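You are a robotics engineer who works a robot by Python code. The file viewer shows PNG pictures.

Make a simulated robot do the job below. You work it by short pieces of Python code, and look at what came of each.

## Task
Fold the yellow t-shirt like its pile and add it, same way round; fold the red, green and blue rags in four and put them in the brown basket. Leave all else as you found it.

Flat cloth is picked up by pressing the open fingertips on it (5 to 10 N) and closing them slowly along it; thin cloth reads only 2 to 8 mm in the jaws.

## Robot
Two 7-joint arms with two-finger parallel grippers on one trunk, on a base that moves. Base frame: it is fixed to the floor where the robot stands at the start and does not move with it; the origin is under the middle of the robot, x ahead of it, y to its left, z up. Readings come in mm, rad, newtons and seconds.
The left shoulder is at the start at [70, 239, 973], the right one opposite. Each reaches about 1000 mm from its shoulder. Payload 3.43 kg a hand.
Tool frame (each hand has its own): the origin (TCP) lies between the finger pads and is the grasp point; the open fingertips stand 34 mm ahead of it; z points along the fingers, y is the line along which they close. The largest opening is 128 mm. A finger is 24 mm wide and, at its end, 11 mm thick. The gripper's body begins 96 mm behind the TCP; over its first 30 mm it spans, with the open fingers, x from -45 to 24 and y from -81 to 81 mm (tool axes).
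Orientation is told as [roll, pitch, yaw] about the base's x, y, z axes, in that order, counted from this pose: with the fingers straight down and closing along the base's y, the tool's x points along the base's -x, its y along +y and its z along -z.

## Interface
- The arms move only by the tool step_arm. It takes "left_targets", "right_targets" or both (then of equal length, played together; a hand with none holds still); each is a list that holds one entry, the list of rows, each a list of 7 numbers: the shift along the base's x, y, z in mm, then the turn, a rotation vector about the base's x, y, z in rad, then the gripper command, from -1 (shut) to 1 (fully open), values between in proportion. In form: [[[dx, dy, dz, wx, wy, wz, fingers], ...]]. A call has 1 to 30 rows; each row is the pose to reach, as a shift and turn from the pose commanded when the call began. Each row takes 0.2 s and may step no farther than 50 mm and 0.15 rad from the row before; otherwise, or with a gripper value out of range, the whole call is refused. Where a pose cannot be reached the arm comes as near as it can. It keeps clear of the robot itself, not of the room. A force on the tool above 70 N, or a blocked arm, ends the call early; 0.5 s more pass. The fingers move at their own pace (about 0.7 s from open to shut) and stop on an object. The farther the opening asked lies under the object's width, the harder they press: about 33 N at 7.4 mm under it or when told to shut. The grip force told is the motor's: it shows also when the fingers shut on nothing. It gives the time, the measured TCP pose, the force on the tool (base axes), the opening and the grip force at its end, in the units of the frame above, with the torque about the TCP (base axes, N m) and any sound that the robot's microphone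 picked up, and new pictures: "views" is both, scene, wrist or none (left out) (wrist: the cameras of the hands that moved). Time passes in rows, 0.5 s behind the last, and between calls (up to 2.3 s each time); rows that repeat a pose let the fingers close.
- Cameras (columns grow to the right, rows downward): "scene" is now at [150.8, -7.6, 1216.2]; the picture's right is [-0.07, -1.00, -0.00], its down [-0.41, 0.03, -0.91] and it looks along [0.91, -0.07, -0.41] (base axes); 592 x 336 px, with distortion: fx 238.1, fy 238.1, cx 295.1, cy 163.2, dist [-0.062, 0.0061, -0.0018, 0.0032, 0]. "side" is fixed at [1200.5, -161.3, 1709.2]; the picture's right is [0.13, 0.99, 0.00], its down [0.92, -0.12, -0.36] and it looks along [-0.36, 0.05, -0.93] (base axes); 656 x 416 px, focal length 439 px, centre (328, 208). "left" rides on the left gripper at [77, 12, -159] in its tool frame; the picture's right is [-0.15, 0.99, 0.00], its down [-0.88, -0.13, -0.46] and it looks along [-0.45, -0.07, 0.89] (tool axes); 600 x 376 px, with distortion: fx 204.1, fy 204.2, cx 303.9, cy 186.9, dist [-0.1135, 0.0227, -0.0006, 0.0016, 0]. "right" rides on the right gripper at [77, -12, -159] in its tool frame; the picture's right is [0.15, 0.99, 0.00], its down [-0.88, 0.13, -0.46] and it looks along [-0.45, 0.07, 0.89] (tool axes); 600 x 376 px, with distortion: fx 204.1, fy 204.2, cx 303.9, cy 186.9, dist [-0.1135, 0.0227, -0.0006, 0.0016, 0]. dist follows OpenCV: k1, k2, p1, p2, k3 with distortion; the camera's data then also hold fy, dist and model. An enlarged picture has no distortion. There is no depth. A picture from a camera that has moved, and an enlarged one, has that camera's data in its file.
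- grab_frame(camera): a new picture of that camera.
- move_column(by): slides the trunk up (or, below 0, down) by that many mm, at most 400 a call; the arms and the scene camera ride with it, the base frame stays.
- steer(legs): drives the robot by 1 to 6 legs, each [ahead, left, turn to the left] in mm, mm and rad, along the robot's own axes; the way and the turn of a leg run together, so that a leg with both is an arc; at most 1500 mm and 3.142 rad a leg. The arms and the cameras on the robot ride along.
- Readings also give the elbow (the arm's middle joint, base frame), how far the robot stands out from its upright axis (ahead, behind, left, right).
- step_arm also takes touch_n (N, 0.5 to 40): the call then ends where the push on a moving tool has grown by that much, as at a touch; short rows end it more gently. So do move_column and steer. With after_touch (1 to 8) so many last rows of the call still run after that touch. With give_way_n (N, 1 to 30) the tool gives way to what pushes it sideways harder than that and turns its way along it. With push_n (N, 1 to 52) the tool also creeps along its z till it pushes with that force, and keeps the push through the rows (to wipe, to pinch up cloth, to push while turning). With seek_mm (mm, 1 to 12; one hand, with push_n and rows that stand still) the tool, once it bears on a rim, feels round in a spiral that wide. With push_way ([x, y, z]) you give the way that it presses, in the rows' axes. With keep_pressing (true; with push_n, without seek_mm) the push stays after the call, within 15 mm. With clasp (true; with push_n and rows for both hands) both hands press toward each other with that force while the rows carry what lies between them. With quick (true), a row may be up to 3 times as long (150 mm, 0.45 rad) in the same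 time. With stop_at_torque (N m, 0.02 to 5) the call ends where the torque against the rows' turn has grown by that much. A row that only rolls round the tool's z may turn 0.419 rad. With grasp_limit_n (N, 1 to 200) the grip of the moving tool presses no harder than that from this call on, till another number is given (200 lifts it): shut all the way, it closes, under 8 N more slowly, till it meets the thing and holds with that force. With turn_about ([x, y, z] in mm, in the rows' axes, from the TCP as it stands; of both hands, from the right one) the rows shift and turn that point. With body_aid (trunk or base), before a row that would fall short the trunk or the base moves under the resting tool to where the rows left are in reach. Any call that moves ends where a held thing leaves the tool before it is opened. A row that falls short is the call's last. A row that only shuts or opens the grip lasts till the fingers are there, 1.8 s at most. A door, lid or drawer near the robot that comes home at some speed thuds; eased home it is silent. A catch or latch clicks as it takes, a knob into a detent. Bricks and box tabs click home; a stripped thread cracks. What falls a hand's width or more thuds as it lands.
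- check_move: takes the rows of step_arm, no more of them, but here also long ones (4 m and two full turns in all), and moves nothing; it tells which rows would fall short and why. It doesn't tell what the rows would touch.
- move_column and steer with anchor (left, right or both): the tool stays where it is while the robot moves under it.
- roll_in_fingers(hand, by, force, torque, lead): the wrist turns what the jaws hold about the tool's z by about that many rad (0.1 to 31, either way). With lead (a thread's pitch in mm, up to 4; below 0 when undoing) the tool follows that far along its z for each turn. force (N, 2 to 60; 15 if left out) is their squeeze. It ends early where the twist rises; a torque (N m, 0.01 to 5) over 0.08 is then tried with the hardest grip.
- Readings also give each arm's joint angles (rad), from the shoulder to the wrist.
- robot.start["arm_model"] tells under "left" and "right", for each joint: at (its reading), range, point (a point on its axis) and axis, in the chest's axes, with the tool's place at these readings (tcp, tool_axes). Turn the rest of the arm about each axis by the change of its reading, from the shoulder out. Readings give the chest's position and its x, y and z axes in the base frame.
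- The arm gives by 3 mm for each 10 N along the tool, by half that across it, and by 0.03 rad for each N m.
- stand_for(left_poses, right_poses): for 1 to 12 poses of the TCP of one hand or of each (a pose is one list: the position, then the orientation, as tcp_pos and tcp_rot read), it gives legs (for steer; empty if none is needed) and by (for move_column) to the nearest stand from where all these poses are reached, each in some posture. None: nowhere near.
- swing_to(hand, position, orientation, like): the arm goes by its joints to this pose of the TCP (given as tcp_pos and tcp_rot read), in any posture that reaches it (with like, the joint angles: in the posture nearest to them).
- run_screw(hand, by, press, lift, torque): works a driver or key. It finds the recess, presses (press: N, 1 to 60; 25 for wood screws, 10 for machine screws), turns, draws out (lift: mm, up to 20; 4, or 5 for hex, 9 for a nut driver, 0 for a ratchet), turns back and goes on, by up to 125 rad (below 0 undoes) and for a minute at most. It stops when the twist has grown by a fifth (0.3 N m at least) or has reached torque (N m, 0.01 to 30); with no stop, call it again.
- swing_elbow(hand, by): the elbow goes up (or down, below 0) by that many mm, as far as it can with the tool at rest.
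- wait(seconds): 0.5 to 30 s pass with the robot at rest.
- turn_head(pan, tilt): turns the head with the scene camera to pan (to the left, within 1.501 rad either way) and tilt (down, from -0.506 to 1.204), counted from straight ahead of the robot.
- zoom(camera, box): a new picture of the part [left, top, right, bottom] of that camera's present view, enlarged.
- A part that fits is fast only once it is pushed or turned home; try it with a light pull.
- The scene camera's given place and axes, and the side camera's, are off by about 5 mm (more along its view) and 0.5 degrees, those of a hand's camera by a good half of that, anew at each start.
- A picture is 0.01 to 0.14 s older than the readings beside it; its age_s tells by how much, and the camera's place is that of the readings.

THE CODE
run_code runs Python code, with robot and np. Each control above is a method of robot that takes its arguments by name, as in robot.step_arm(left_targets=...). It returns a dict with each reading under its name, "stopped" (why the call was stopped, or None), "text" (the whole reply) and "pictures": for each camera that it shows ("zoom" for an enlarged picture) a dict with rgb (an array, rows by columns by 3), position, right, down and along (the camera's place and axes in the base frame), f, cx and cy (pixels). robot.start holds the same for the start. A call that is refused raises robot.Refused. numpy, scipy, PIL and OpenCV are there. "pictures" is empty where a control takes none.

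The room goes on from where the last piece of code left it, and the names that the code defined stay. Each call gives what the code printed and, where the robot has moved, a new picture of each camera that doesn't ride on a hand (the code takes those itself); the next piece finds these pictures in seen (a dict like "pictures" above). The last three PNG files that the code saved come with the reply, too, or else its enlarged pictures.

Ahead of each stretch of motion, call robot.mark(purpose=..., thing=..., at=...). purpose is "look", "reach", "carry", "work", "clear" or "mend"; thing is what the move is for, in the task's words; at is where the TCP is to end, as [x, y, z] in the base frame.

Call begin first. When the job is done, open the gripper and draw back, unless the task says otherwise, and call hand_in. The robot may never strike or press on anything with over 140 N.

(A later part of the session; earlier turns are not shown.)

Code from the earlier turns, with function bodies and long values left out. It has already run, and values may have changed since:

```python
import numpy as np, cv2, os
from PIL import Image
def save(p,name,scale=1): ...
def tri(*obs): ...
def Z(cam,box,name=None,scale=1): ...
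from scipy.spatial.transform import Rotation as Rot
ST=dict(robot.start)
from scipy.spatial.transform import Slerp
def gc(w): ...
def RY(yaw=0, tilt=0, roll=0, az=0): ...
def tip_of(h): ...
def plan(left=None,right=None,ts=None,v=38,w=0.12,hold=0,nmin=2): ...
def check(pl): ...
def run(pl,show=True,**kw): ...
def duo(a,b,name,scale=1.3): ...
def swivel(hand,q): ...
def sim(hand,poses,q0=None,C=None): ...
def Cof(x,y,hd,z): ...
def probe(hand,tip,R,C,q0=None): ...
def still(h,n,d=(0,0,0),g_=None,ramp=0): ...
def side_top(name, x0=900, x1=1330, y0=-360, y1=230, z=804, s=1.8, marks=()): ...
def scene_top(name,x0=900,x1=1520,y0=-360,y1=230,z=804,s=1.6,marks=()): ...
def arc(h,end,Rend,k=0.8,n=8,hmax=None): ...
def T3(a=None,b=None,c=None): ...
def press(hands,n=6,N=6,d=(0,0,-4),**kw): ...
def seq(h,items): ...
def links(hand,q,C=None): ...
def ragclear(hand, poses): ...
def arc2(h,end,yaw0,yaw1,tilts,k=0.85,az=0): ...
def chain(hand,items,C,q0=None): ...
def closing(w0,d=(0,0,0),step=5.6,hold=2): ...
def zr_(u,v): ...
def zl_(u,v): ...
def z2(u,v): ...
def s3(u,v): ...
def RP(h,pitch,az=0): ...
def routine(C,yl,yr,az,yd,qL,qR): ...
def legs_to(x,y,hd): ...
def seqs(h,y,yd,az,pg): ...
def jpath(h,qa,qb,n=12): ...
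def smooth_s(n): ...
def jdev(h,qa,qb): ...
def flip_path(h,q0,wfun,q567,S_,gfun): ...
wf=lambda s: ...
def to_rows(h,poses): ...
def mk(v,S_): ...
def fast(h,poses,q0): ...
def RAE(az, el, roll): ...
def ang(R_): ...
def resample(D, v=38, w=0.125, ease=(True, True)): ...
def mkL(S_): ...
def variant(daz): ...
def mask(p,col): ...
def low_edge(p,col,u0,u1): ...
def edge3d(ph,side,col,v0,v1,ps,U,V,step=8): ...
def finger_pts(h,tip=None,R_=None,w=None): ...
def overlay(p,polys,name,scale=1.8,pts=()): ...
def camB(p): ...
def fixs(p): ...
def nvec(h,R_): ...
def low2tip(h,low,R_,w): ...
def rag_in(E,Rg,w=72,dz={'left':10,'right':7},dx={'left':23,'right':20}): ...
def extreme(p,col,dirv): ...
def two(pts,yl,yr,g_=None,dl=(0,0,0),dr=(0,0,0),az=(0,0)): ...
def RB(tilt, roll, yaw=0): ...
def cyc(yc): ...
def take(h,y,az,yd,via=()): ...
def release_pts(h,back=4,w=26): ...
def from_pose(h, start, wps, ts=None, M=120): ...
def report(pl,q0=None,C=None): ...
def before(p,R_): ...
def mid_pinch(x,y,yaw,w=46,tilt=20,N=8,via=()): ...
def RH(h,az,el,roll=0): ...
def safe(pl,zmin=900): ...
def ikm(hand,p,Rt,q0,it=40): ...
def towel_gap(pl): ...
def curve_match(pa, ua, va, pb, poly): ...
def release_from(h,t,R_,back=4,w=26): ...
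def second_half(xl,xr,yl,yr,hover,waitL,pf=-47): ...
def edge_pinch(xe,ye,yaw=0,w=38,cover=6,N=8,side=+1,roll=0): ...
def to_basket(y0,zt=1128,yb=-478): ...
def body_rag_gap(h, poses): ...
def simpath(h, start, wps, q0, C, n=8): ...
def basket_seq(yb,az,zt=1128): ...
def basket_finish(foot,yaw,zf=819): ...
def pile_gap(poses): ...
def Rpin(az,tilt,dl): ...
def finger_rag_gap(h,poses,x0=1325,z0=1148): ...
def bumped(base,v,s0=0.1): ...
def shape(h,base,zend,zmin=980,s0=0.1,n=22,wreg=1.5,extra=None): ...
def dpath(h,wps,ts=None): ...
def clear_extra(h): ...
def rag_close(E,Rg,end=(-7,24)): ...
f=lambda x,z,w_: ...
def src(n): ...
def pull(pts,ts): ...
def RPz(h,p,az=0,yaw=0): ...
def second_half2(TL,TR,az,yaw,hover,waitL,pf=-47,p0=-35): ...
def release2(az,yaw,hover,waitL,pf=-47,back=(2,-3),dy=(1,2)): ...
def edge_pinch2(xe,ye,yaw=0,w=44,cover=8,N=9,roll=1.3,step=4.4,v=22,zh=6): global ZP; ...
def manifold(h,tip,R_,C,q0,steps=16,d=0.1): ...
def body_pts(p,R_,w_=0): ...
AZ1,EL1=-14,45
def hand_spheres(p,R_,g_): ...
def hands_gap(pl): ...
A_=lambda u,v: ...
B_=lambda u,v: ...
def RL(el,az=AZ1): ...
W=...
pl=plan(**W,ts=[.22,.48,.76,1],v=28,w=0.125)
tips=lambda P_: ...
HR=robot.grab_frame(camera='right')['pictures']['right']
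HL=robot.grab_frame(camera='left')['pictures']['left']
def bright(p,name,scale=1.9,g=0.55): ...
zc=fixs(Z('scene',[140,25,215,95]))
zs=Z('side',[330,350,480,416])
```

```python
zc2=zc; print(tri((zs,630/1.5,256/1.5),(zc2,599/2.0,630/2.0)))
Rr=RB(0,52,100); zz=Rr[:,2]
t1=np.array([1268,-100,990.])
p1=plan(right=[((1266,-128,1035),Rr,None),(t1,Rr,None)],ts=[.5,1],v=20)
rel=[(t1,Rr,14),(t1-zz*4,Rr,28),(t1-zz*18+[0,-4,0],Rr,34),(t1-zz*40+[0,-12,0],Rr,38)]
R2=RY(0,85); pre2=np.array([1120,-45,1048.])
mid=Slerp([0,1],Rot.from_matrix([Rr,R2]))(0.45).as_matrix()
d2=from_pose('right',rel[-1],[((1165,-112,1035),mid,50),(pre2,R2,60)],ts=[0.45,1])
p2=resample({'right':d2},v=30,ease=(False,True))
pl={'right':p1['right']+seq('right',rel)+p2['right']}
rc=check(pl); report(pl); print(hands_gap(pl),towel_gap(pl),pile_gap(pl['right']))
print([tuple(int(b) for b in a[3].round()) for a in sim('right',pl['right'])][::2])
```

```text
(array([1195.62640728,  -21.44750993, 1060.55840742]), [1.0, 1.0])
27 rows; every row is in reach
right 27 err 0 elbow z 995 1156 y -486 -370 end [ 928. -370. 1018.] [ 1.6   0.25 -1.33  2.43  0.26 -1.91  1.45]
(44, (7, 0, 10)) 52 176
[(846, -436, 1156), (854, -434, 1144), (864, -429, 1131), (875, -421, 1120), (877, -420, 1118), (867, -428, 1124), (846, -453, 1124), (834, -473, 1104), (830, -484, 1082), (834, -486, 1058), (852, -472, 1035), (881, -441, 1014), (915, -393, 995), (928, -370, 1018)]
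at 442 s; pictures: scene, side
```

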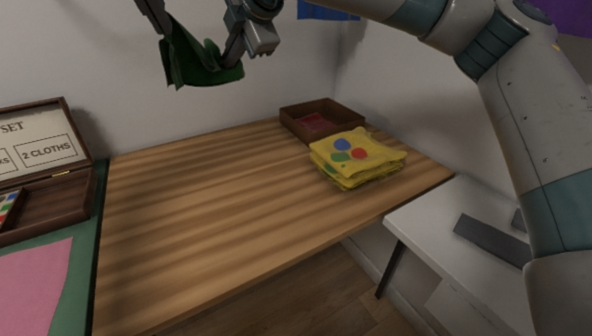

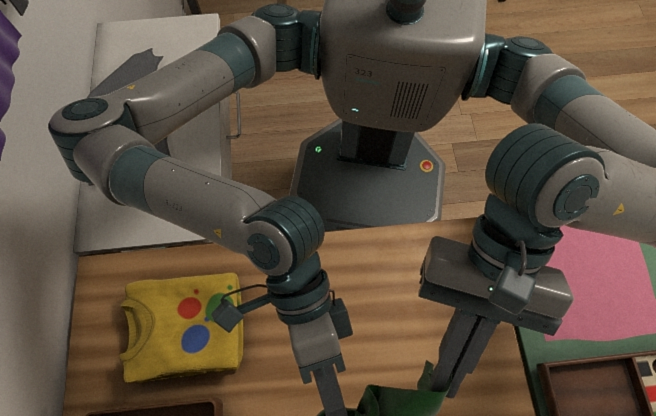

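```python
t1=np.array([1322,-122,990.]); TL1=np.array([1283,-52,1165.]); RL1=RL(-50,-17)
p1=plan(right=[((1292,-138,1035),Rr,None),(t1,Rr,None)],left=[((1256,-41,1165),RL(-50,-20.5),None),(TL1,RL1,None)],ts=[.5,1],v=20)
rel=[(t1,Rr,14),(t1-zz*4,Rr,28),(t1-zz*18+[0,-4,0],Rr,34),(t1-zz*40+[0,-12,0],Rr,38)]
R2=RY(4,85,az=4); pre2=np.array([1178,-62,1056.])
mid=Slerp([0,1],Rot.from_matrix([Rr,R2]))(0.45).as_matrix()
d2=from_pose('right',rel[-1],[((1218,-132,1035),mid,50),(pre2,R2,60)],ts=[0.45,1])
p2=resample({'right':d2},v=30,w=0.135,ease=(False,True))
pl={'right':p1['right']+seq('right',rel)+p2['right']}; pl['left']=p1['left']+[p1['left'][-1]]*(len(pl['right'])-len(p1['left']))
rc=check(pl); report(pl); hg=hands_gap(pl); tg=towel_gap(pl); print(hg,tg,pile_gap(pl['right']))
if 'every row' in rc['text'] and safe(pl,960) and hg[0]>25 and tg>12:
    robot.mark(purpose='mend',thing='green rag',at=pl['right'][-1][0].round().tolist())
    r=run(pl)
    HR=robot.grab_frame(camera='right')['pictures']['right']; save(HR,'a.png',1.6); zc=fixs(Z('scene',[140,10,280,150])); bright(zc,'b.png',2)
```

```text
26 rows; every row is in reach
right 26 err 0 elbow z 954 1155 y -489 -395 end [ 912. -395.  955.] [ 1.44  0.32 -1.15  2.3   0.23 -1.64  1.21]
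left 26 err 0 elbow z 1194 1198 y 285 326 end [1069.  285. 1199.] [ 2.06  0.34 -1.28  1.37  1.33 -1.74 -2.16]
(45, (8, 0, 10)) 62 162
at 442 s; pictures: scene, side
```

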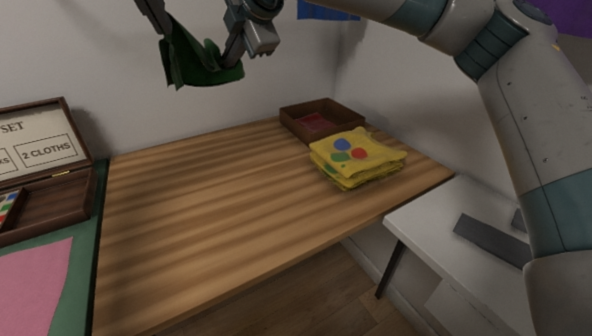

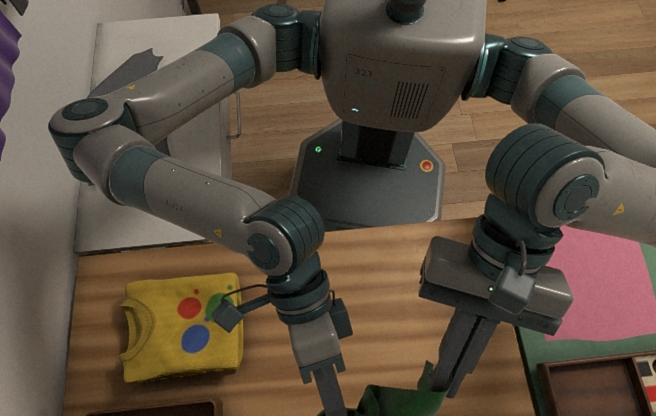

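```python
pa={'right':p1['right']+seq('right',rel)}; pa['left']=p1['left']+[p1['left'][-1]]*len(rel)
qe=sim('right',pa['right'])[-1][0]; qsave=ST['right_joint angles']; ST['right_joint angles']=qe
try:
    d2s=shape('right',d2,1030,zmin=1000,s0=0.05)
finally: ST['right_joint angles']=qsave
p2=resample({'right':d2s},v=30,w=0.135,ease=(False,True))
pl={'right':pa['right']+p2['right']}; pl['left']=p1['left']+[p1['left'][-1]]*(len(pl['right'])-len(p1['left']))
rc=check(pl); report(pl); hg=hands_gap(pl); tg=towel_gap(pl); print(hg,tg,pile_gap(pl['right']))
print([tuple(int(b) for b in (a[0]+34*a[1][:,2]).round()) for a in pl['right']][10:])
if 'every row' in rc['text'] and safe(pl,980) and hg[0]>25 and tg>12:
    robot.mark(purpose='mend',thing='green rag',at=pl['right'][-1][0].round().tolist())
    r=run(pl)
    HR=robot.grab_frame(camera='right')['pictures']['right']; save(HR,'a.png',1.6); zc=fixs(Z('scene',[140,10,280,150])); bright(zc,'b.png',2)
```

```text
right cost 0.09 bump [ 0.    0.22 -0.04 -0.   -0.01  0.14 -0.02  0.01  0.07]
27 rows; every row is in reach
right 27 err 0 elbow z 1030 1155 y -478 -407 end [ 900. -415. 1030.] [ 1.64  0.38 -1.37  2.3   0.28 -1.58  1.44]
left 27 err 0 elbow z 1194 1198 y 285 326 end [1069.  285. 1199.] [ 2.06  0.34 -1.28  1.37  1.33 -1.74 -2.16]
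(45, (8, 0, 10)) 48 187
[(1308, -128, 1001), (1291, -139, 1015), (1274, -139, 1020), (1257, -138, 1028), (1242, -136, 1035), (1230, -134, 1041), (1220, -132, 1045), (1213, -131, 1049), (1207, -128, 1052), (1202, -124, 1054), (1196, -118, 1055), (1191, -110, 1057), (1186, -101, 1057), (1182, -89, 1057), (1180, -76, 1057), (1178, -67, 1056), (1178, -62, 1056)]
t 448.1 stopped: None
  left [1262.2, -45.5, 1191.0] [0.002, 0.693, 2.848] F [-2.7, -0.7, -2.1] w 3.1 g 8.6 elb [1068.0, 286.0, 1200.0] q [2.058, 0.34, -1.272, 1.379, 1.326, -1.754, -2.15]
  right [1143.5, -64.4, 1059.1] [-0.031, -1.485, 0.098] F [-2.9, -1.6, -0.4] w 59.8 g 0.0 elb [901.0, -413.0, 1032.0] q [1.637, 0.368, -1.363, 2.307, 0.281, -1.602, 1.44]
   left joints allow a turn about the tool's z of: [0.873, -5.236] | right joints allow a turn about the tool's z of: [2.793, -5.76] | robot x, y, heading: [551.0, 77.9, -0.3] | stands out: [750.0, 300.0, 440.0, 440.0] | chest position: [555.2, 75.9, 997.3]
at 449 s; pictures: scene, side, a.png, b.png
```

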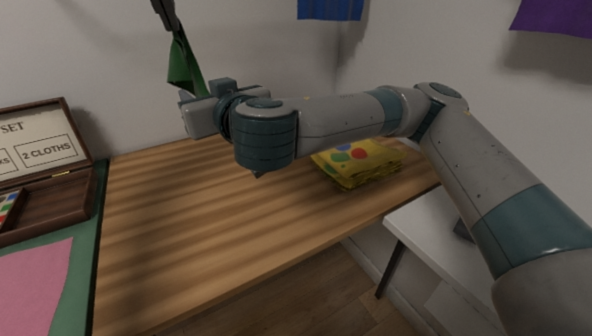

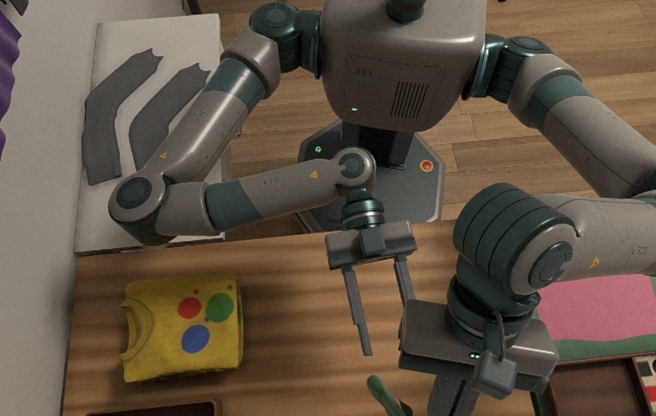

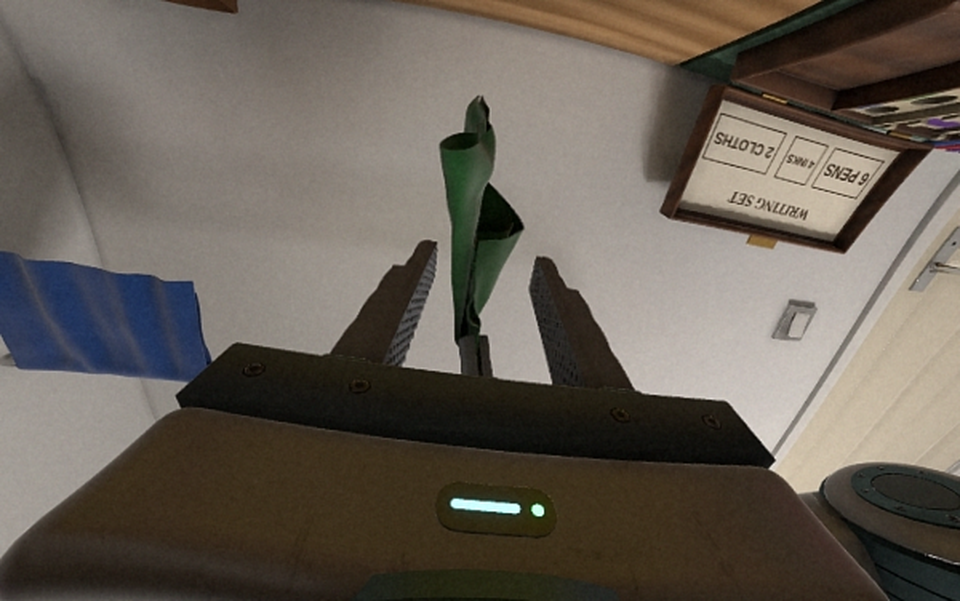

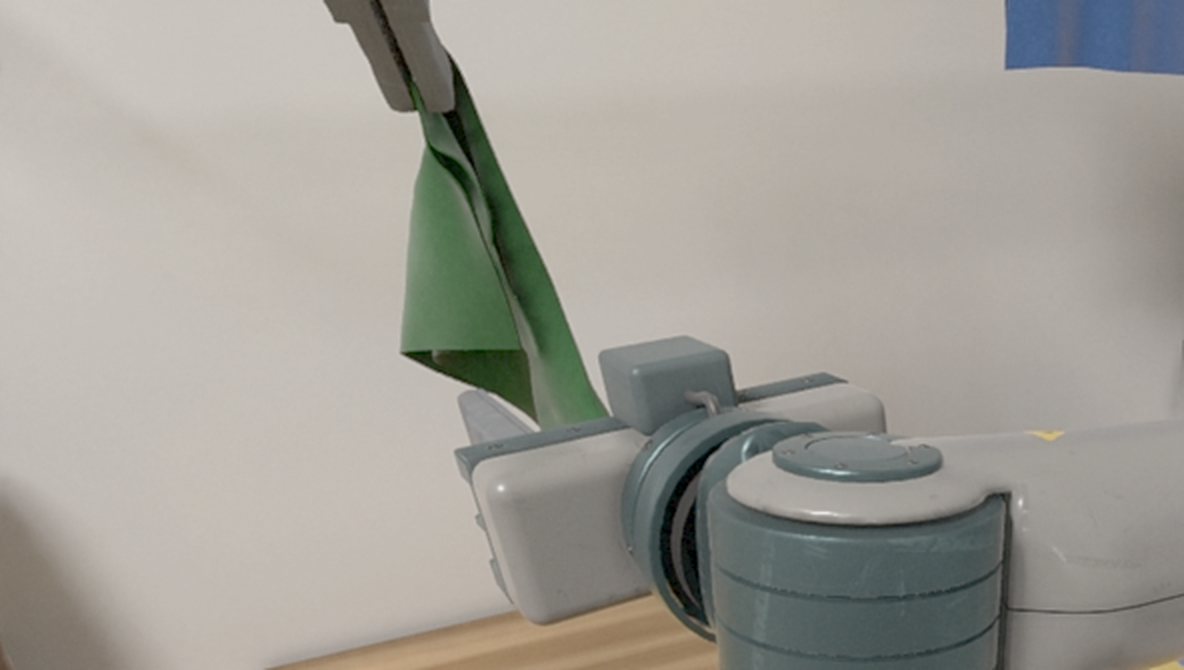

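```python
zr=Z('right',[225,50,375,230]); im=zr['rgb'][::-1,::-1].astype(float); Image.fromarray(np.clip((im/255)**0.55*280,0,255).astype(np.uint8)).resize((1500,940),Image.LANCZOS).save('a.png')
zc=fixs(Z('scene',[150,25,225,100])); bright(zc,'b.png',2)
zs=Z('side',[345,365,435,416]); bright(zs,'c.png',1.5)
```

```text
at 449 s; pictures: a.png, b.png, c.png
```

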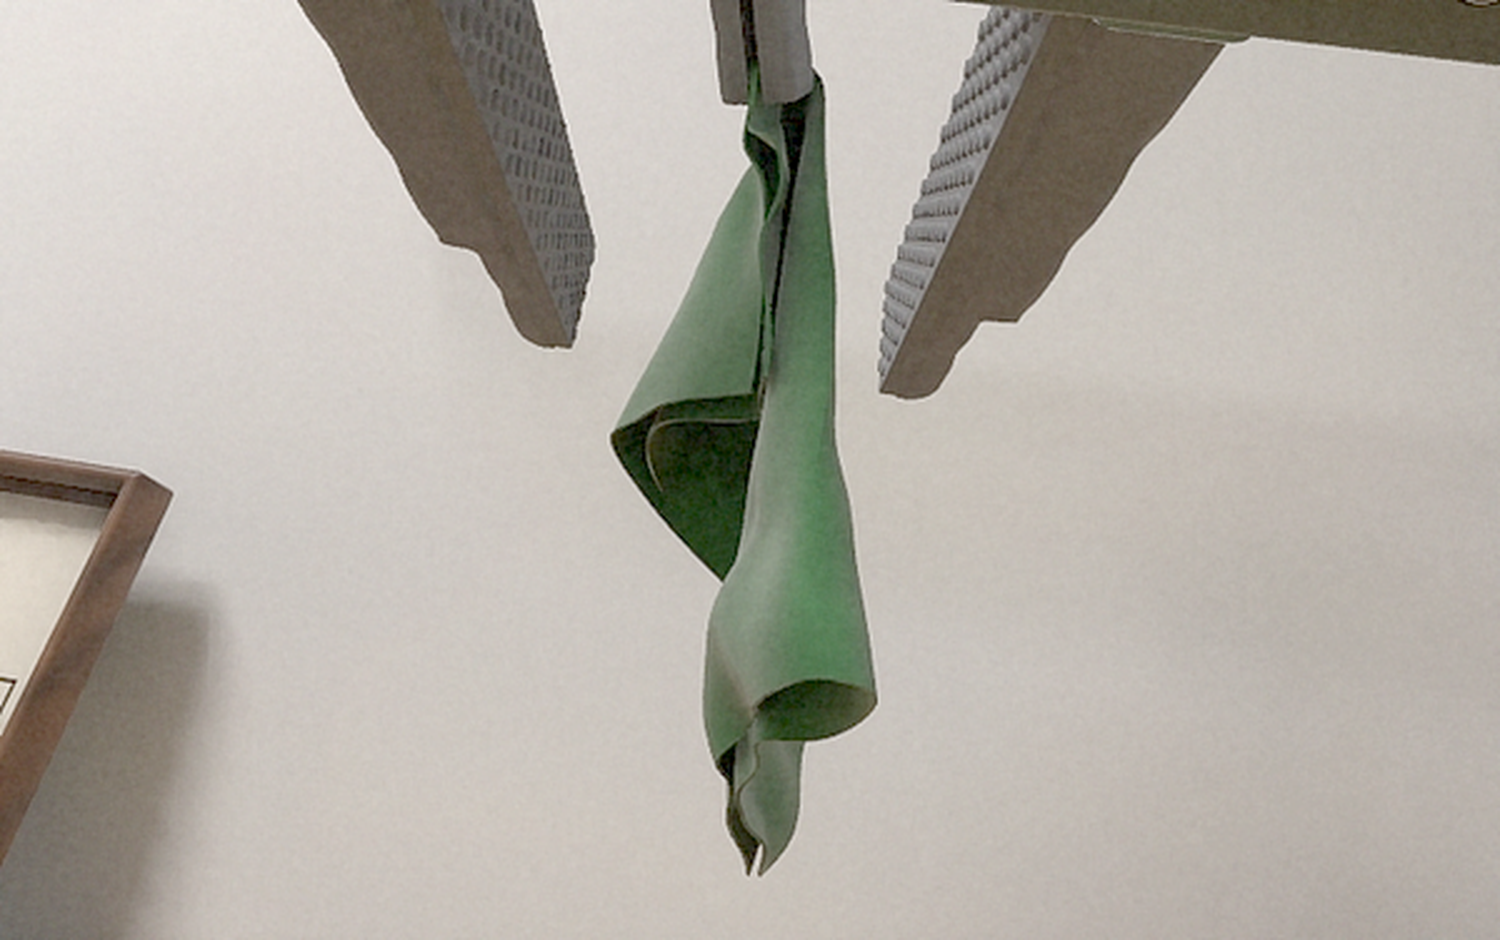

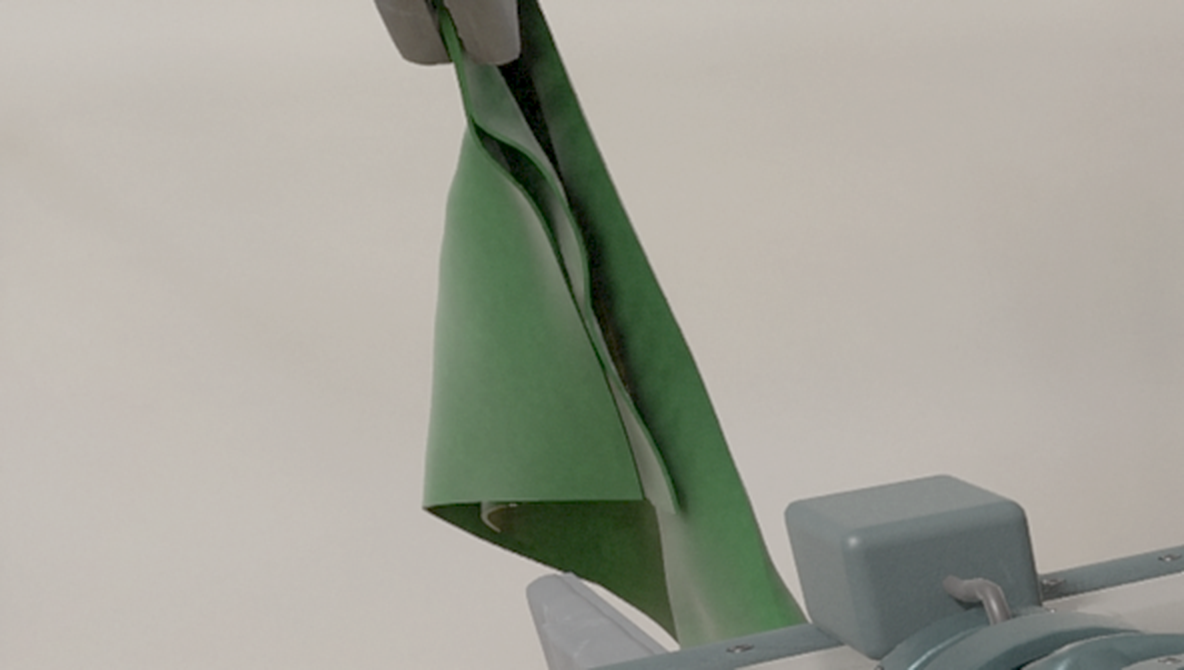

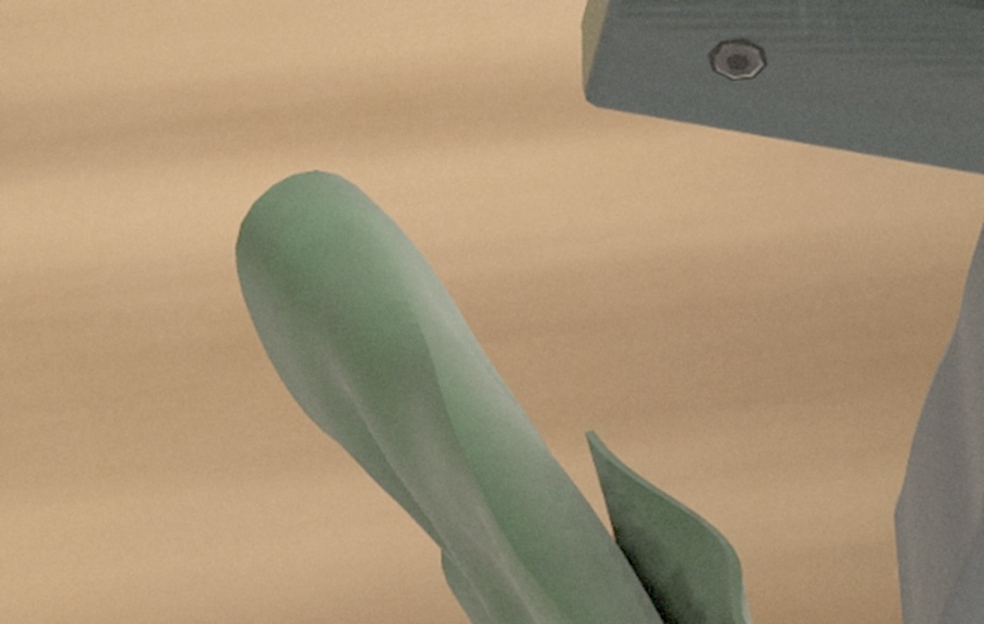

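```python
A_=lambda u,v:(zr,599-u/2.5,375-v/2.5); B_=lambda u,v:(zc,u/2,v/2); S_=lambda u,v:(zs,u/1.5,v/1.5)
print('outer corner',tri(A_(756,392),B_(643,498)))
print('inner corner',tri(A_(763,421),B_(677,513)))
print('outer left',tri(A_(612,436),B_(424,508)))
print('inner left',tri(A_(647,445),B_(482,512)))
for nm,a in (('tail1',(749,873)),('tail2',(762,874))): print(nm,tri(A_(*a),S_(590,432)))
print('loop',tri(A_(830,682),S_(310,172)))
pb=np.array([(424,508),(470,503),(540,500),(643,498)])/2
for a in ((630,420),(660,405),(700,398),(730,395)): print('outer edge',curve_match(zr,599-a[0]/2.5,375-a[1]/2.5,zc,pb))
pb=np.array([(424,508),(520,555),(600,590),(678,645)])/2
for a in ((640,475),(680,530),(720,578)): print('outer back',curve_match(zr,599-a[0]/2.5,375-a[1]/2.5,zc,pb))
pb=np.array([(540,0),(620,195),(690,350),(750,520),(805,620)])/2
for a in ((830,200),(835,300),(835,400),(845,480)): print('body right silhouette',curve_match(zr,599-a[0]/2.5,375-a[1]/2.5,zc,pb))
print(tip_of('left'))
```

```text
outer corner (array([1267.18767302,  -64.16071361, 1057.27771484]), [0.3, 0.3])
inner corner (array([1268.56051558,  -69.59096326, 1050.61058206]), [2.3, 2.3])
outer left (array([1322.24225738,  -13.38145069, 1047.76497127]), [0.0, 0.0])
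inner left (array([1316.9239048 ,  -27.0594262 , 1045.75026062]), [0.3, 0.3])
tail1 (array([1245.99175428,  -66.45910366,  946.19280996]), [13.3, 13.3])
tail2 (array([1245.78757961,  -67.97525208,  946.76167897]), [14.7, 14.7])
loop (array([1205.45052841,  -91.9897733 ,  987.37206737]), [0.4, 0.4])
outer edge (array([1307.,  -21., 1051.]), np.float64(0.3))
outer edge (array([1292.,  -33., 1055.]), np.float64(0.3))
outer edge (array([1280.,  -47., 1056.]), np.float64(0.2))
outer edge (array([1273.,  -57., 1057.]), np.float64(0.1))
outer back (array([1331.,  -24., 1037.]), np.float64(0.1))
outer back (array([1343.,  -39., 1022.]), np.float64(0.1))
outer back (array([1350.,  -54., 1009.]), np.float64(0.2))
body right silhouette (array([1269.,  -79., 1121.]), np.float64(0.1))
body right silhouette (array([1256.,  -84., 1084.]), np.float64(0.2))
body right silhouette (array([1255.,  -87., 1055.]), np.float64(0.3))
body right silhouette (array([1235.,  -92., 1032.]), np.float64(0.0))
[1282.97168697  -51.85093517 1164.8427325 ]
at 449 s; pictures: none, as the robot has not moved
```

```python
R3=RY(12,69,az=12)
W=dict(left=[((1312,-82,1085),RL(-50,-18),None),((1346,-102,1020),RL(-50,-20),None),((1340,-62,992),RL(-50,-20),None),((1308,-40,978),RL(-50,-20),None),((1250,-30,970),RL(-50,-20),None)],
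       right=[((1176,-76,990),RY(6,80,az=6),None),((1172,-84,935),RY(8,76,az=8),None),((1168,-82,903),RY(10,73,az=10),None),((1163,-76,882),RY(11,71,az=11),None),((1158,-68,872),R3,56)])
pl=plan(**W,ts=[.25,.48,.64,.8,1],v=20); rc=check(pl); report(pl); print(hands_gap(pl),towel_gap(pl),pile_gap(pl['right']))
print([tuple(int(b) for b in a[3].round()) for a in sim('right',pl['right'])][::2])
print('rail gap',min(np.hypot(*(a[[0,2]]-[1340,1304]))-r_ for P_ in pl['left'] for a,r_ in hand_spheres(*P_)))
print('lowest right',min(a[2]-r_ for P_ in pl['right'] for a,r_ in hand_spheres(*P_)))
```

```text
18 rows; every row is in reach
left 18 err 0 elbow z 1085 1194 y 264 355 end [1104.  355. 1087.] [ 1.79  0.53 -1.36  1.89  1.18 -1.63 -1.88]
right 18 err 0 elbow z 943 1026 y -459 -416 end [ 866. -455.  945.] [ 1.43  0.5  -1.51  2.34  0.3  -1.37  1.4 ]
(112, (17, 13, 12)) 130 129
[(899, -416, 1026), (893, -426, 1012), (886, -436, 997), (879, -445, 983), (871, -453, 969), (865, -458, 957), (862, -459, 947), (864, -457, 944), (866, -455, 944)]
rail gap 60.18402927441694
lowest right 840.7372038051698
at 449 s; pictures: scene, side
```

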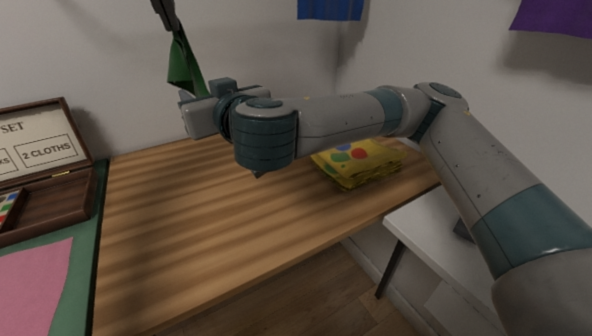

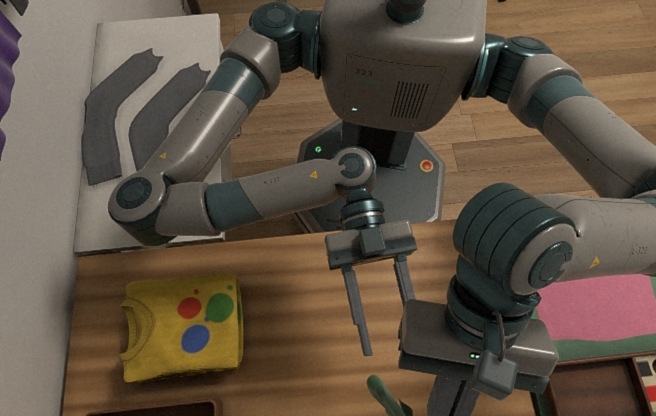

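```python
def arm_pile_gap(pl):
    g_=1e3
    for a,(p,R_,_) in zip(sim('right',pl['right']),pl['right']):
        wr=p-236*R_[:,2]
        for s in np.linspace(0,1,9):
            X=wr+(a[3]-wr)*s; g_=min(g_,np.linalg.norm(np.maximum(0,np.maximum(np.array([980,-540,0])-X,X-[1160,-313,885])))-(65 if s>0.8 else 55))
    return round(g_)
ts_=[.25,.48,.64,.8,1]
dl=dpath('left',W['left'],ts_); dr=shape('right',dpath('right',W['right'],ts_),1015,zmin=990,s0=0.0)
pl=resample({'left':dl,'right':dr},v=20); rc=check(pl); report(pl); hg=hands_gap(pl); tg=towel_gap(pl); print(hg,tg,arm_pile_gap(pl))
lo=min(a[2]-r_ for P_ in pl['right'] for a,r_ in hand_spheres(*P_)); print('lowest',lo)
print([tuple(int(b) for b in (a[0]+34*a[1][:,2]).round()) for a in pl['right']])
if 'every row' in rc['text'] and safe(pl,980) and hg[0]>25 and tg>12 and lo>825 and max((a[0]+34*a[1][:,2])[0] for a in pl['right'])<1195:
    robot.mark(purpose='mend',thing='green rag',at=pl['left'][-1][0].round().tolist())
    r=run(pl)
    zr=Z('right',[200,40,400,230]); im=zr['rgb'][::-1,::-1].astype(float); Image.fromarray(np.clip((im/255)**0.55*280,0,255).astype(np.uint8)).resize((1200,752),Image.LANCZOS).save('a.png')
    zc=fixs(Z('scene',[140,80,280,200])); bright(zc,'b.png',2)
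```

```text
right cost 0.2 bump [-0.13 -0.21  0.11 -0.13 -0.1  -0.25  0.01 -0.02  0.06]
19 rows; every row is in reach
left 19 err 0 elbow z 1085 1194 y 264 355 end [1104.  355. 1087.] [ 1.79  0.53 -1.36  1.89  1.18 -1.63 -1.88]
right 19 err 0 elbow z 988 1027 y -517 -390 end [ 871. -453. 1013.] [ 1.62  0.49 -1.72  2.34  0.29 -1.31  1.61]
(112, (18, 13, 12)) 73 63
lowest 841.3767308337702
[(1177, -64, 1052), (1177, -66, 1043), (1177, -70, 1031), (1177, -74, 1019), (1177, -77, 1007), (1177, -80, 994), (1176, -83, 983), (1175, -85, 971), (1174, -87, 958), (1173, -88, 945), (1172, -87, 933), (1170, -87, 923), (1168, -85, 910), (1166, -82, 898), (1164, -78, 889), (1162, -75, 882), (1160, -71, 876), (1159, -69, 873), (1158, -68, 872)]
t 453.2 stopped: None
  left [1229.2, -21.7, 996.0] [-0.003, 0.702, 2.791] F [-1.7, -1.3, -1.6] w 3.1 g 8.0 elb [1102.0, 357.0, 1092.0] q [1.803, 0.538, -1.367, 1.909, 1.182, -1.628, -1.866]
  right [1126.8, -74.2, 883.9] [-0.003, -1.201, 0.213] F [-2.3, -1.3, 0.0] w 56.8 g 0.1 elb [872.0, -452.0, 1015.0] q [1.628, 0.483, -1.723, 2.347, 0.295, -1.325, 1.607]
   left joints allow a turn about the tool's z of: [1.222, -5.061] | right joints allow a turn about the tool's z of: [2.967, -5.585] | robot x, y, heading: [551.0, 77.9, -0.3] | stands out: [710.0, 300.0, 500.0, 480.0] | chest position: [555.1, 76.0, 997.0]
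at 454 s; pictures: scene, side, a.png, b.png
```

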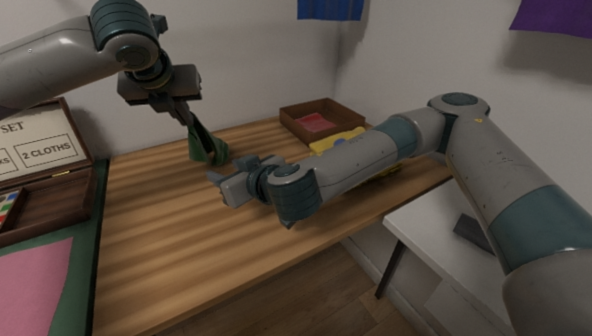

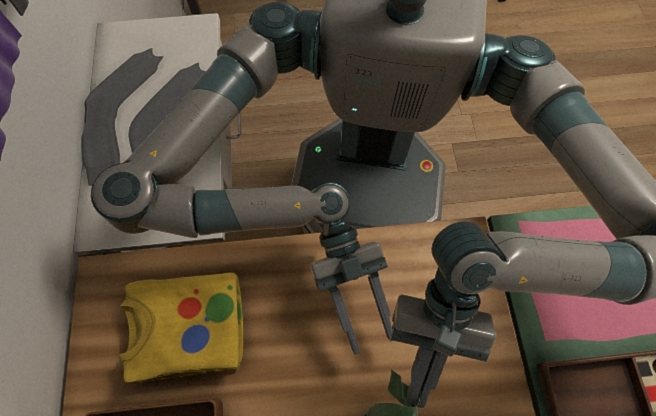

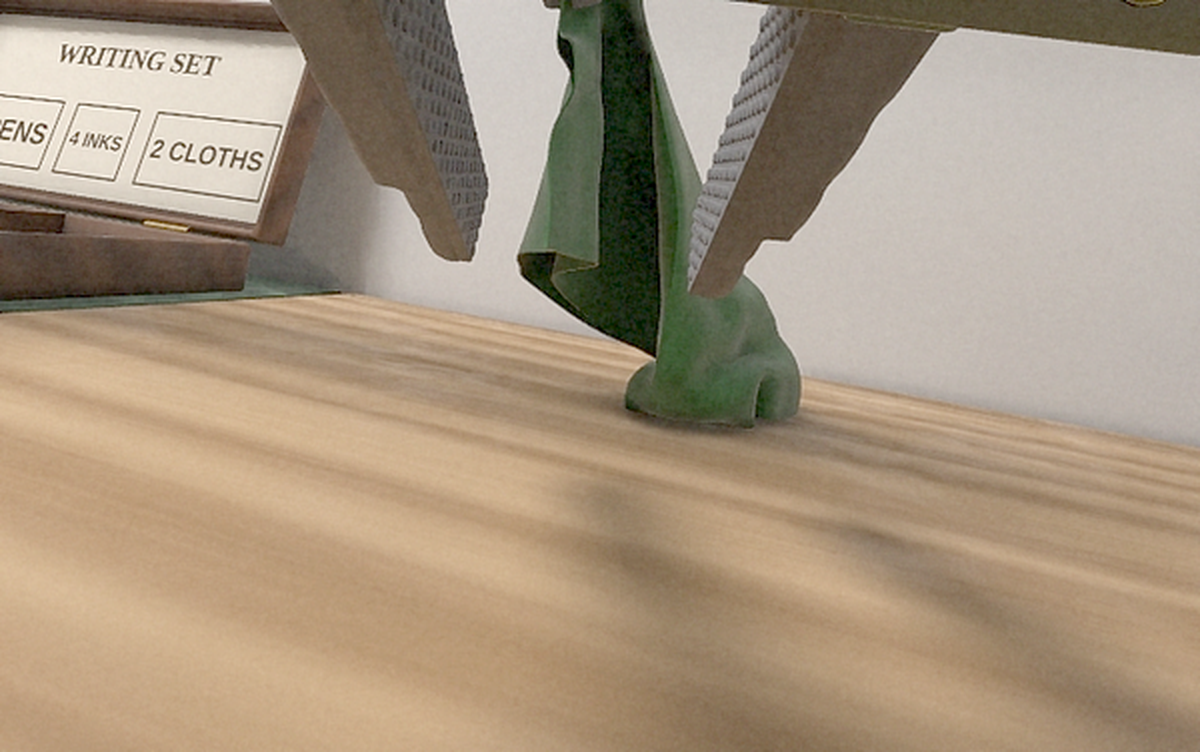

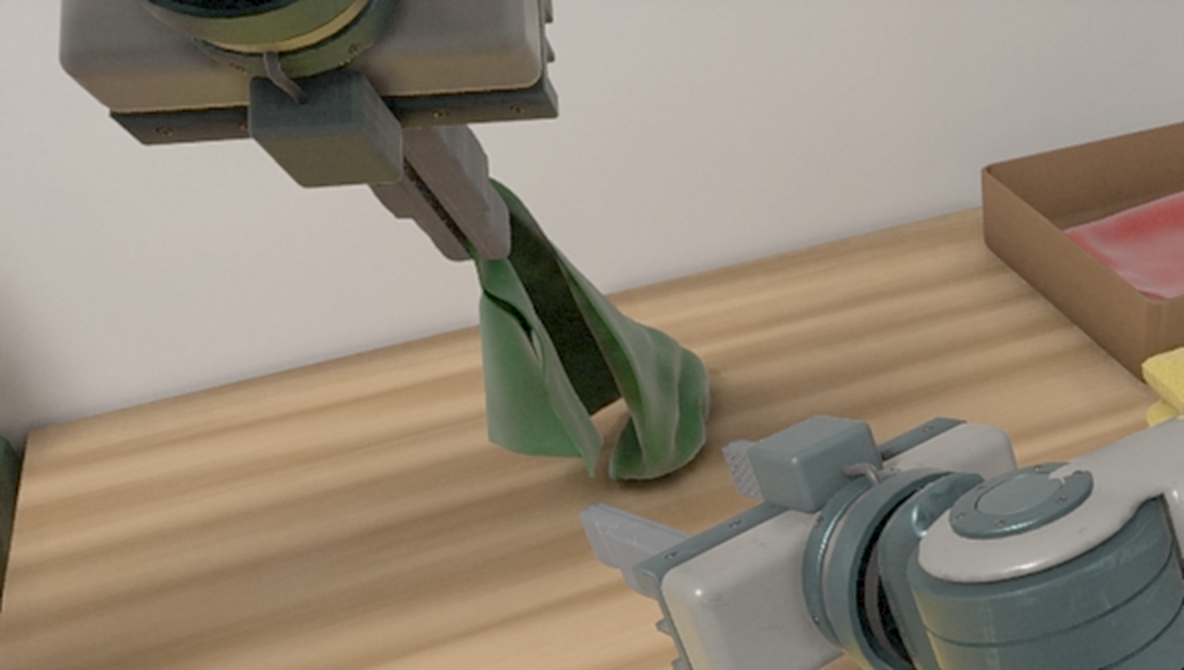

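```python
zr=Z('right',[275,135,345,195]); im=zr['rgb'][::-1,::-1].astype(float); Image.fromarray(np.clip((im/255)**0.55*280,0,255).astype(np.uint8)).resize((1200,752),Image.LANCZOS).save('a.png')
zc=fixs(Z('scene',[180,125,232,172])); bright(zc,'b.png',2)
zs=Z('side',[360,362,440,416]); bright(zs,'c.png',1.5)
```

```text
at 454 s; pictures: a.png, b.png, c.png
```

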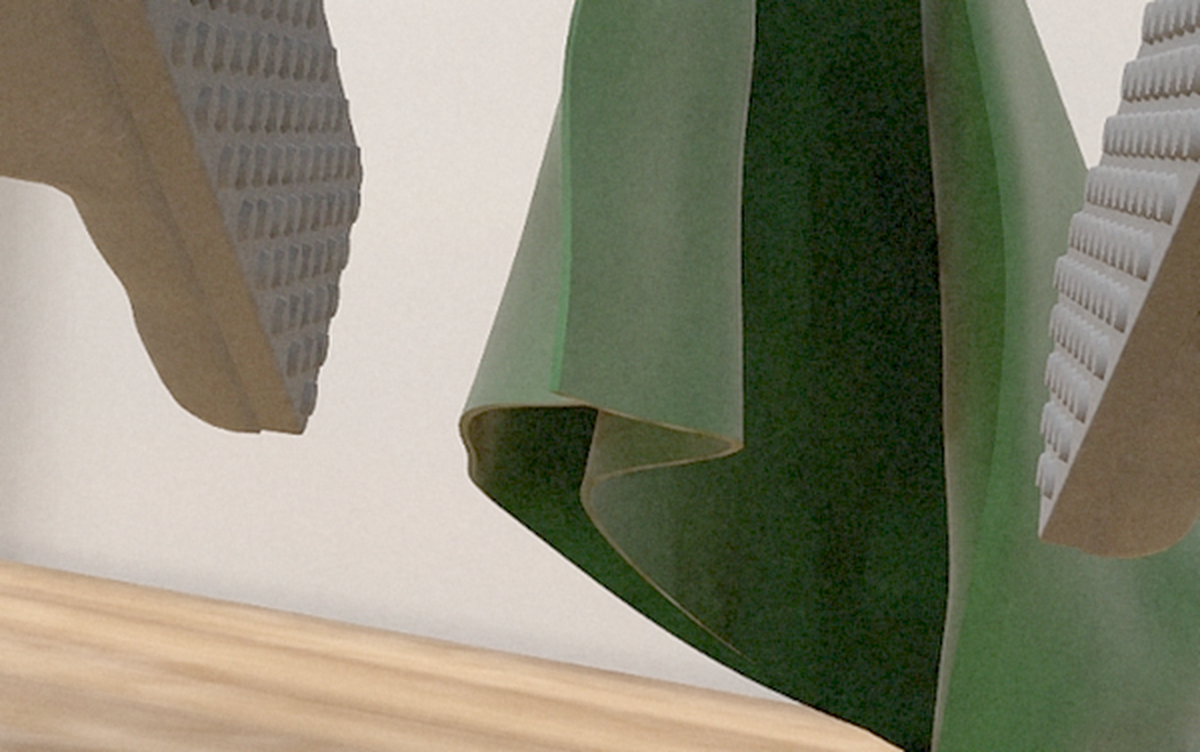

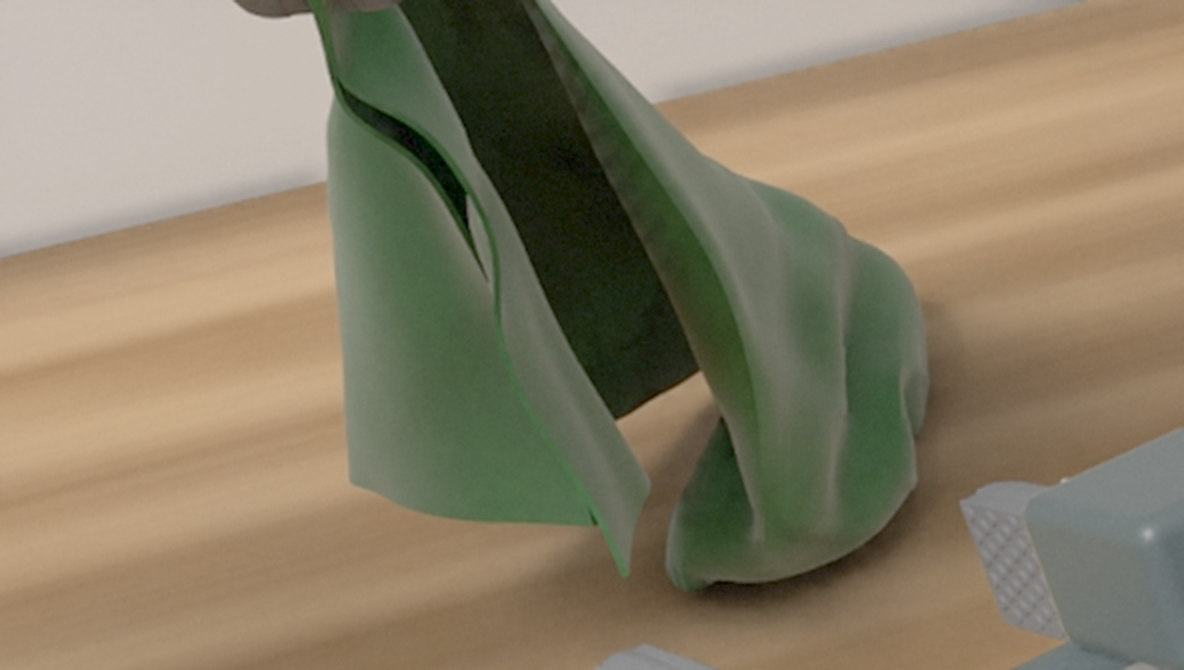

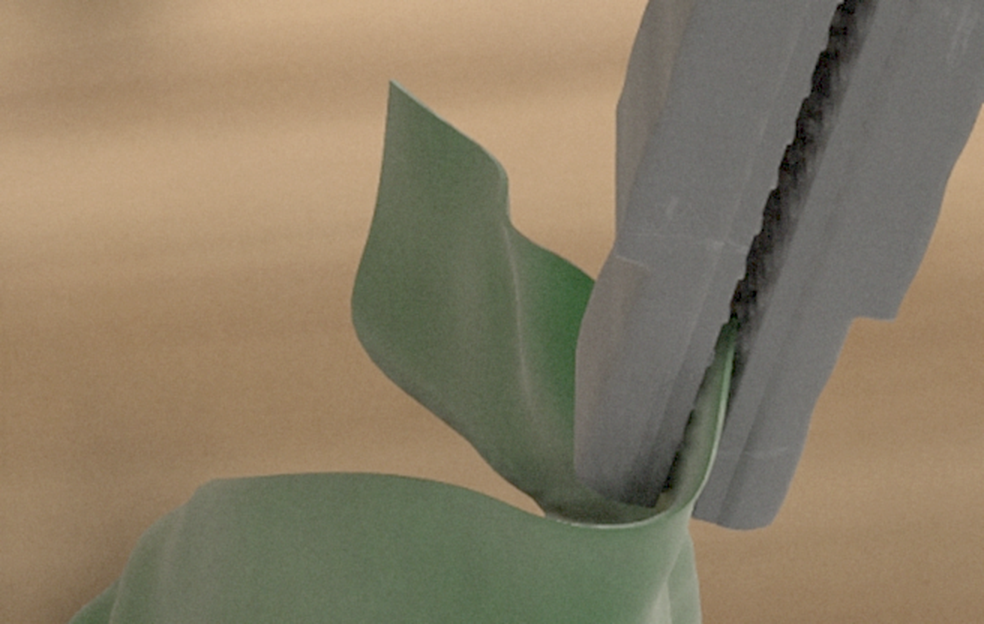

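```python
A_=lambda u,v:(zr,599-u/2,375-v/2); B_=lambda u,v:(zc,u/2,v/2); S_=lambda u,v:(zs,u/1.5,v/1.5)
print('inner corner',tri(A_(553,391),B_(625,575)),tri(A_(553,391),S_(391,81)))
print('inner bulge',tri(A_(742,445),B_(649,487)),tri(A_(742,445),S_(353,315)))
pb=np.array([(352,484),(400,505),(450,518),(520,523),(598,524),(625,526)])/2
for a in ((470,412),(500,405),(550,404),(596,408)): print('outer edge',curve_match(zr,599-a[0]/2,375-a[1]/2,zc,pb))
pb=np.array([(391,81),(385,180),(362,260),(352,305),(370,355),(470,440),(545,515)])/1.5
for a in ((620,412),(690,428),(742,445),(700,460),(640,468),(595,480)): print('inner edge',curve_match(zr,599-a[0]/2,375-a[1]/2,zs,pb))
pb=np.array([(530,0),(600,170),(700,372),(735,450),(757,540)])/2
for a in ((925,20),(938,200),(945,400),(947,560),(938,740)): print('body edge',curve_match(zr,599-a[0]/2,375-a[1]/2,zc,pb))
pb=np.array([(340,90),(420,170),(480,260),(510,350),(560,460),(598,524)])/2
print(tip_of('left'),tip_of('right'))
```

```text
inner corner (array([1201.78111272,  -44.42974215,  863.12050716]), [0.0, 0.0]) (array([1200.91798699,  -45.29644063,  863.06572225]), [0.6, 0.6])
inner bulge (array([1233.25631255,  -56.55089167,  859.25735144]), [0.5, 0.5]) (array([1233.80292637,  -57.12941667,  859.4627457 ]), [0.3, 0.3])
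outer edge (array([1246.,  -21.,  858.]), np.float64(0.2))
outer edge (array([1237.,  -27.,  860.]), np.float64(0.1))
outer edge (array([1229.,  -36.,  861.]), np.float64(0.4))
outer edge (array([1224.,  -42.,  861.]), np.float64(0.3))
inner edge (array([1213.,  -48.,  862.]), np.float64(0.2))
inner edge (array([1223.,  -53.,  861.]), np.float64(0.7))
inner edge (array([1233.,  -57.,  860.]), np.float64(0.3))
inner edge (array([1247.,  -49.,  857.]), np.float64(0.7))
inner edge (array([1218.,  -50.,  856.]), np.float64(0.4))
inner edge (array([1211.,  -47.,  854.]), np.float64(0.7))
body edge (array([1265.,  -65.,  913.]), np.float64(0.1))
body edge (array([1270.,  -69.,  892.]), np.float64(0.4))
body edge (array([1267.,  -73.,  867.]), np.float64(0.2))
body edge (array([1265.,  -76.,  848.]), np.float64(0.2))
body edge (array([1266.,  -78.,  827.]), np.float64(0.3))
[1249.8547466   -29.1448398   970.03934124] [1157.80663493  -67.59821998  871.61158713]
at 454 s; pictures: none, as the robot has not moved
```

```python
def hand_spheres(p,R_,g_):
    w_=(g_+1)*64; S_=[]
    for sg in (1,-1):
        for z_,r_ in ((26,12),(5,13),(-20,15),(-50,17),(-80,19)): S_.append((p+R_@[0,sg*(w_/2+6+(4 if z_<-10 else 0)),z_],r_))
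    for b in (-52,-18,18,52): S_.append((p+R_@[-10,b,-118],38))
    S_+= [(p+R_@[0,0,-160],52),(p+R_@[0,0,-200],52),(p+R_@[0,0,-236],58),(p+R_@[80,0,-162],26),(p+R_@[-58,0,-122],26)]
    return S_
R4=RY(-11,74,az=-11); G2=np.array([1247,-38,873.])
pl=plan(right=[((1180,-36,880),RY(0,71,az=0),58),((1212,-32,880),RY(-9,73,az=-9),58),(G2,R4,58)],ts=[.4,.7,1],v=16)
rc=check(pl); report(pl); hg=hands_gap(pl); print(hg,arm_pile_gap(pl)); lo=min(a[2]-r_ for P_ in pl['right'] for a,r_ in hand_spheres(*P_)); print('lowest',lo)
for p,R_,g_ in pl['right']: print((p+R_@[0,-29,34]).round(),(p+R_@[0,29,34]).round())
if 'every row' in rc['text'] and safe(pl,960) and hg[0]>15 and lo>818 and arm_pile_gap(pl)>15:
    robot.mark(purpose='reach',thing='green rag',at=pl['right'][-1][0].round().tolist())
    r=run(pl)
    zr=Z('right',[245,125,365,215]); im=zr['rgb'][::-1,::-1].astype(float); Image.fromarray(np.clip((im/255)**0.55*280,0,255).astype(np.uint8)).resize((1200,752),Image.LANCZOS).save('a.png')
    zs=Z('side',[350,352,440,416]); bright(zs,'c.png',1.5)
```

```text
10 rows; every row is in reach
right 10 err 0 elbow z 995 1013 y -444 -320 end [ 950. -321.  996.] [ 1.58  0.13 -1.72  1.97  0.25 -1.69  1.75]
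(30, (6, 18, 18)) 48
lowest 824.1239860650664
[1164.  -92.  873.] [1153.  -35.  873.]
[1166.  -84.  875.] [1158.  -26.  875.]
[1171.  -73.  878.] [1166.  -16.  878.]
[1179.  -66.  880.] [1178.   -8.  880.]
[1190.  -63.  880.] [1193.   -5.  880.]
[1201.  -61.  880.] [1209.   -3.  880.]
[1214.  -61.  880.] [1224.   -4.  880.]
[1227.  -63.  877.] [1238.   -6.  877.]
[1237.  -65.  874.] [1248.   -8.  874.]
[1241.  -66.  873.] [1253.  -10.  873.]
t 456.4 stopped: None
  left [1229.4, -21.3, 995.7] [-0.002, 0.702, 2.792] F [-1.6, -0.9, -1.6] w 3.1 g 8.8 elb [1102.0, 357.0, 1093.0] q [1.799, 0.538, -1.368, 1.913, 1.178, -1.628, -1.862]
  right [1215.4, -31.3, 881.9] [-0.004, -1.292, -0.189] F [-3.1, -1.3, 0.7] w 56.8 g 0.0 elb [950.0, -320.0, 996.0] q [1.574, 0.124, -1.716, 1.976, 0.243, -1.702, 1.749]
   right joints allow a turn about the tool's z of: [2.443, -2.793] | robot x, y, heading: [551.0, 77.9, -0.3] | stands out: [710.0, 300.0, 500.0, 330.0] | chest position: [555.6, 76.6, 999.2]
at 456 s; pictures: scene, side, a.png, c.png
```

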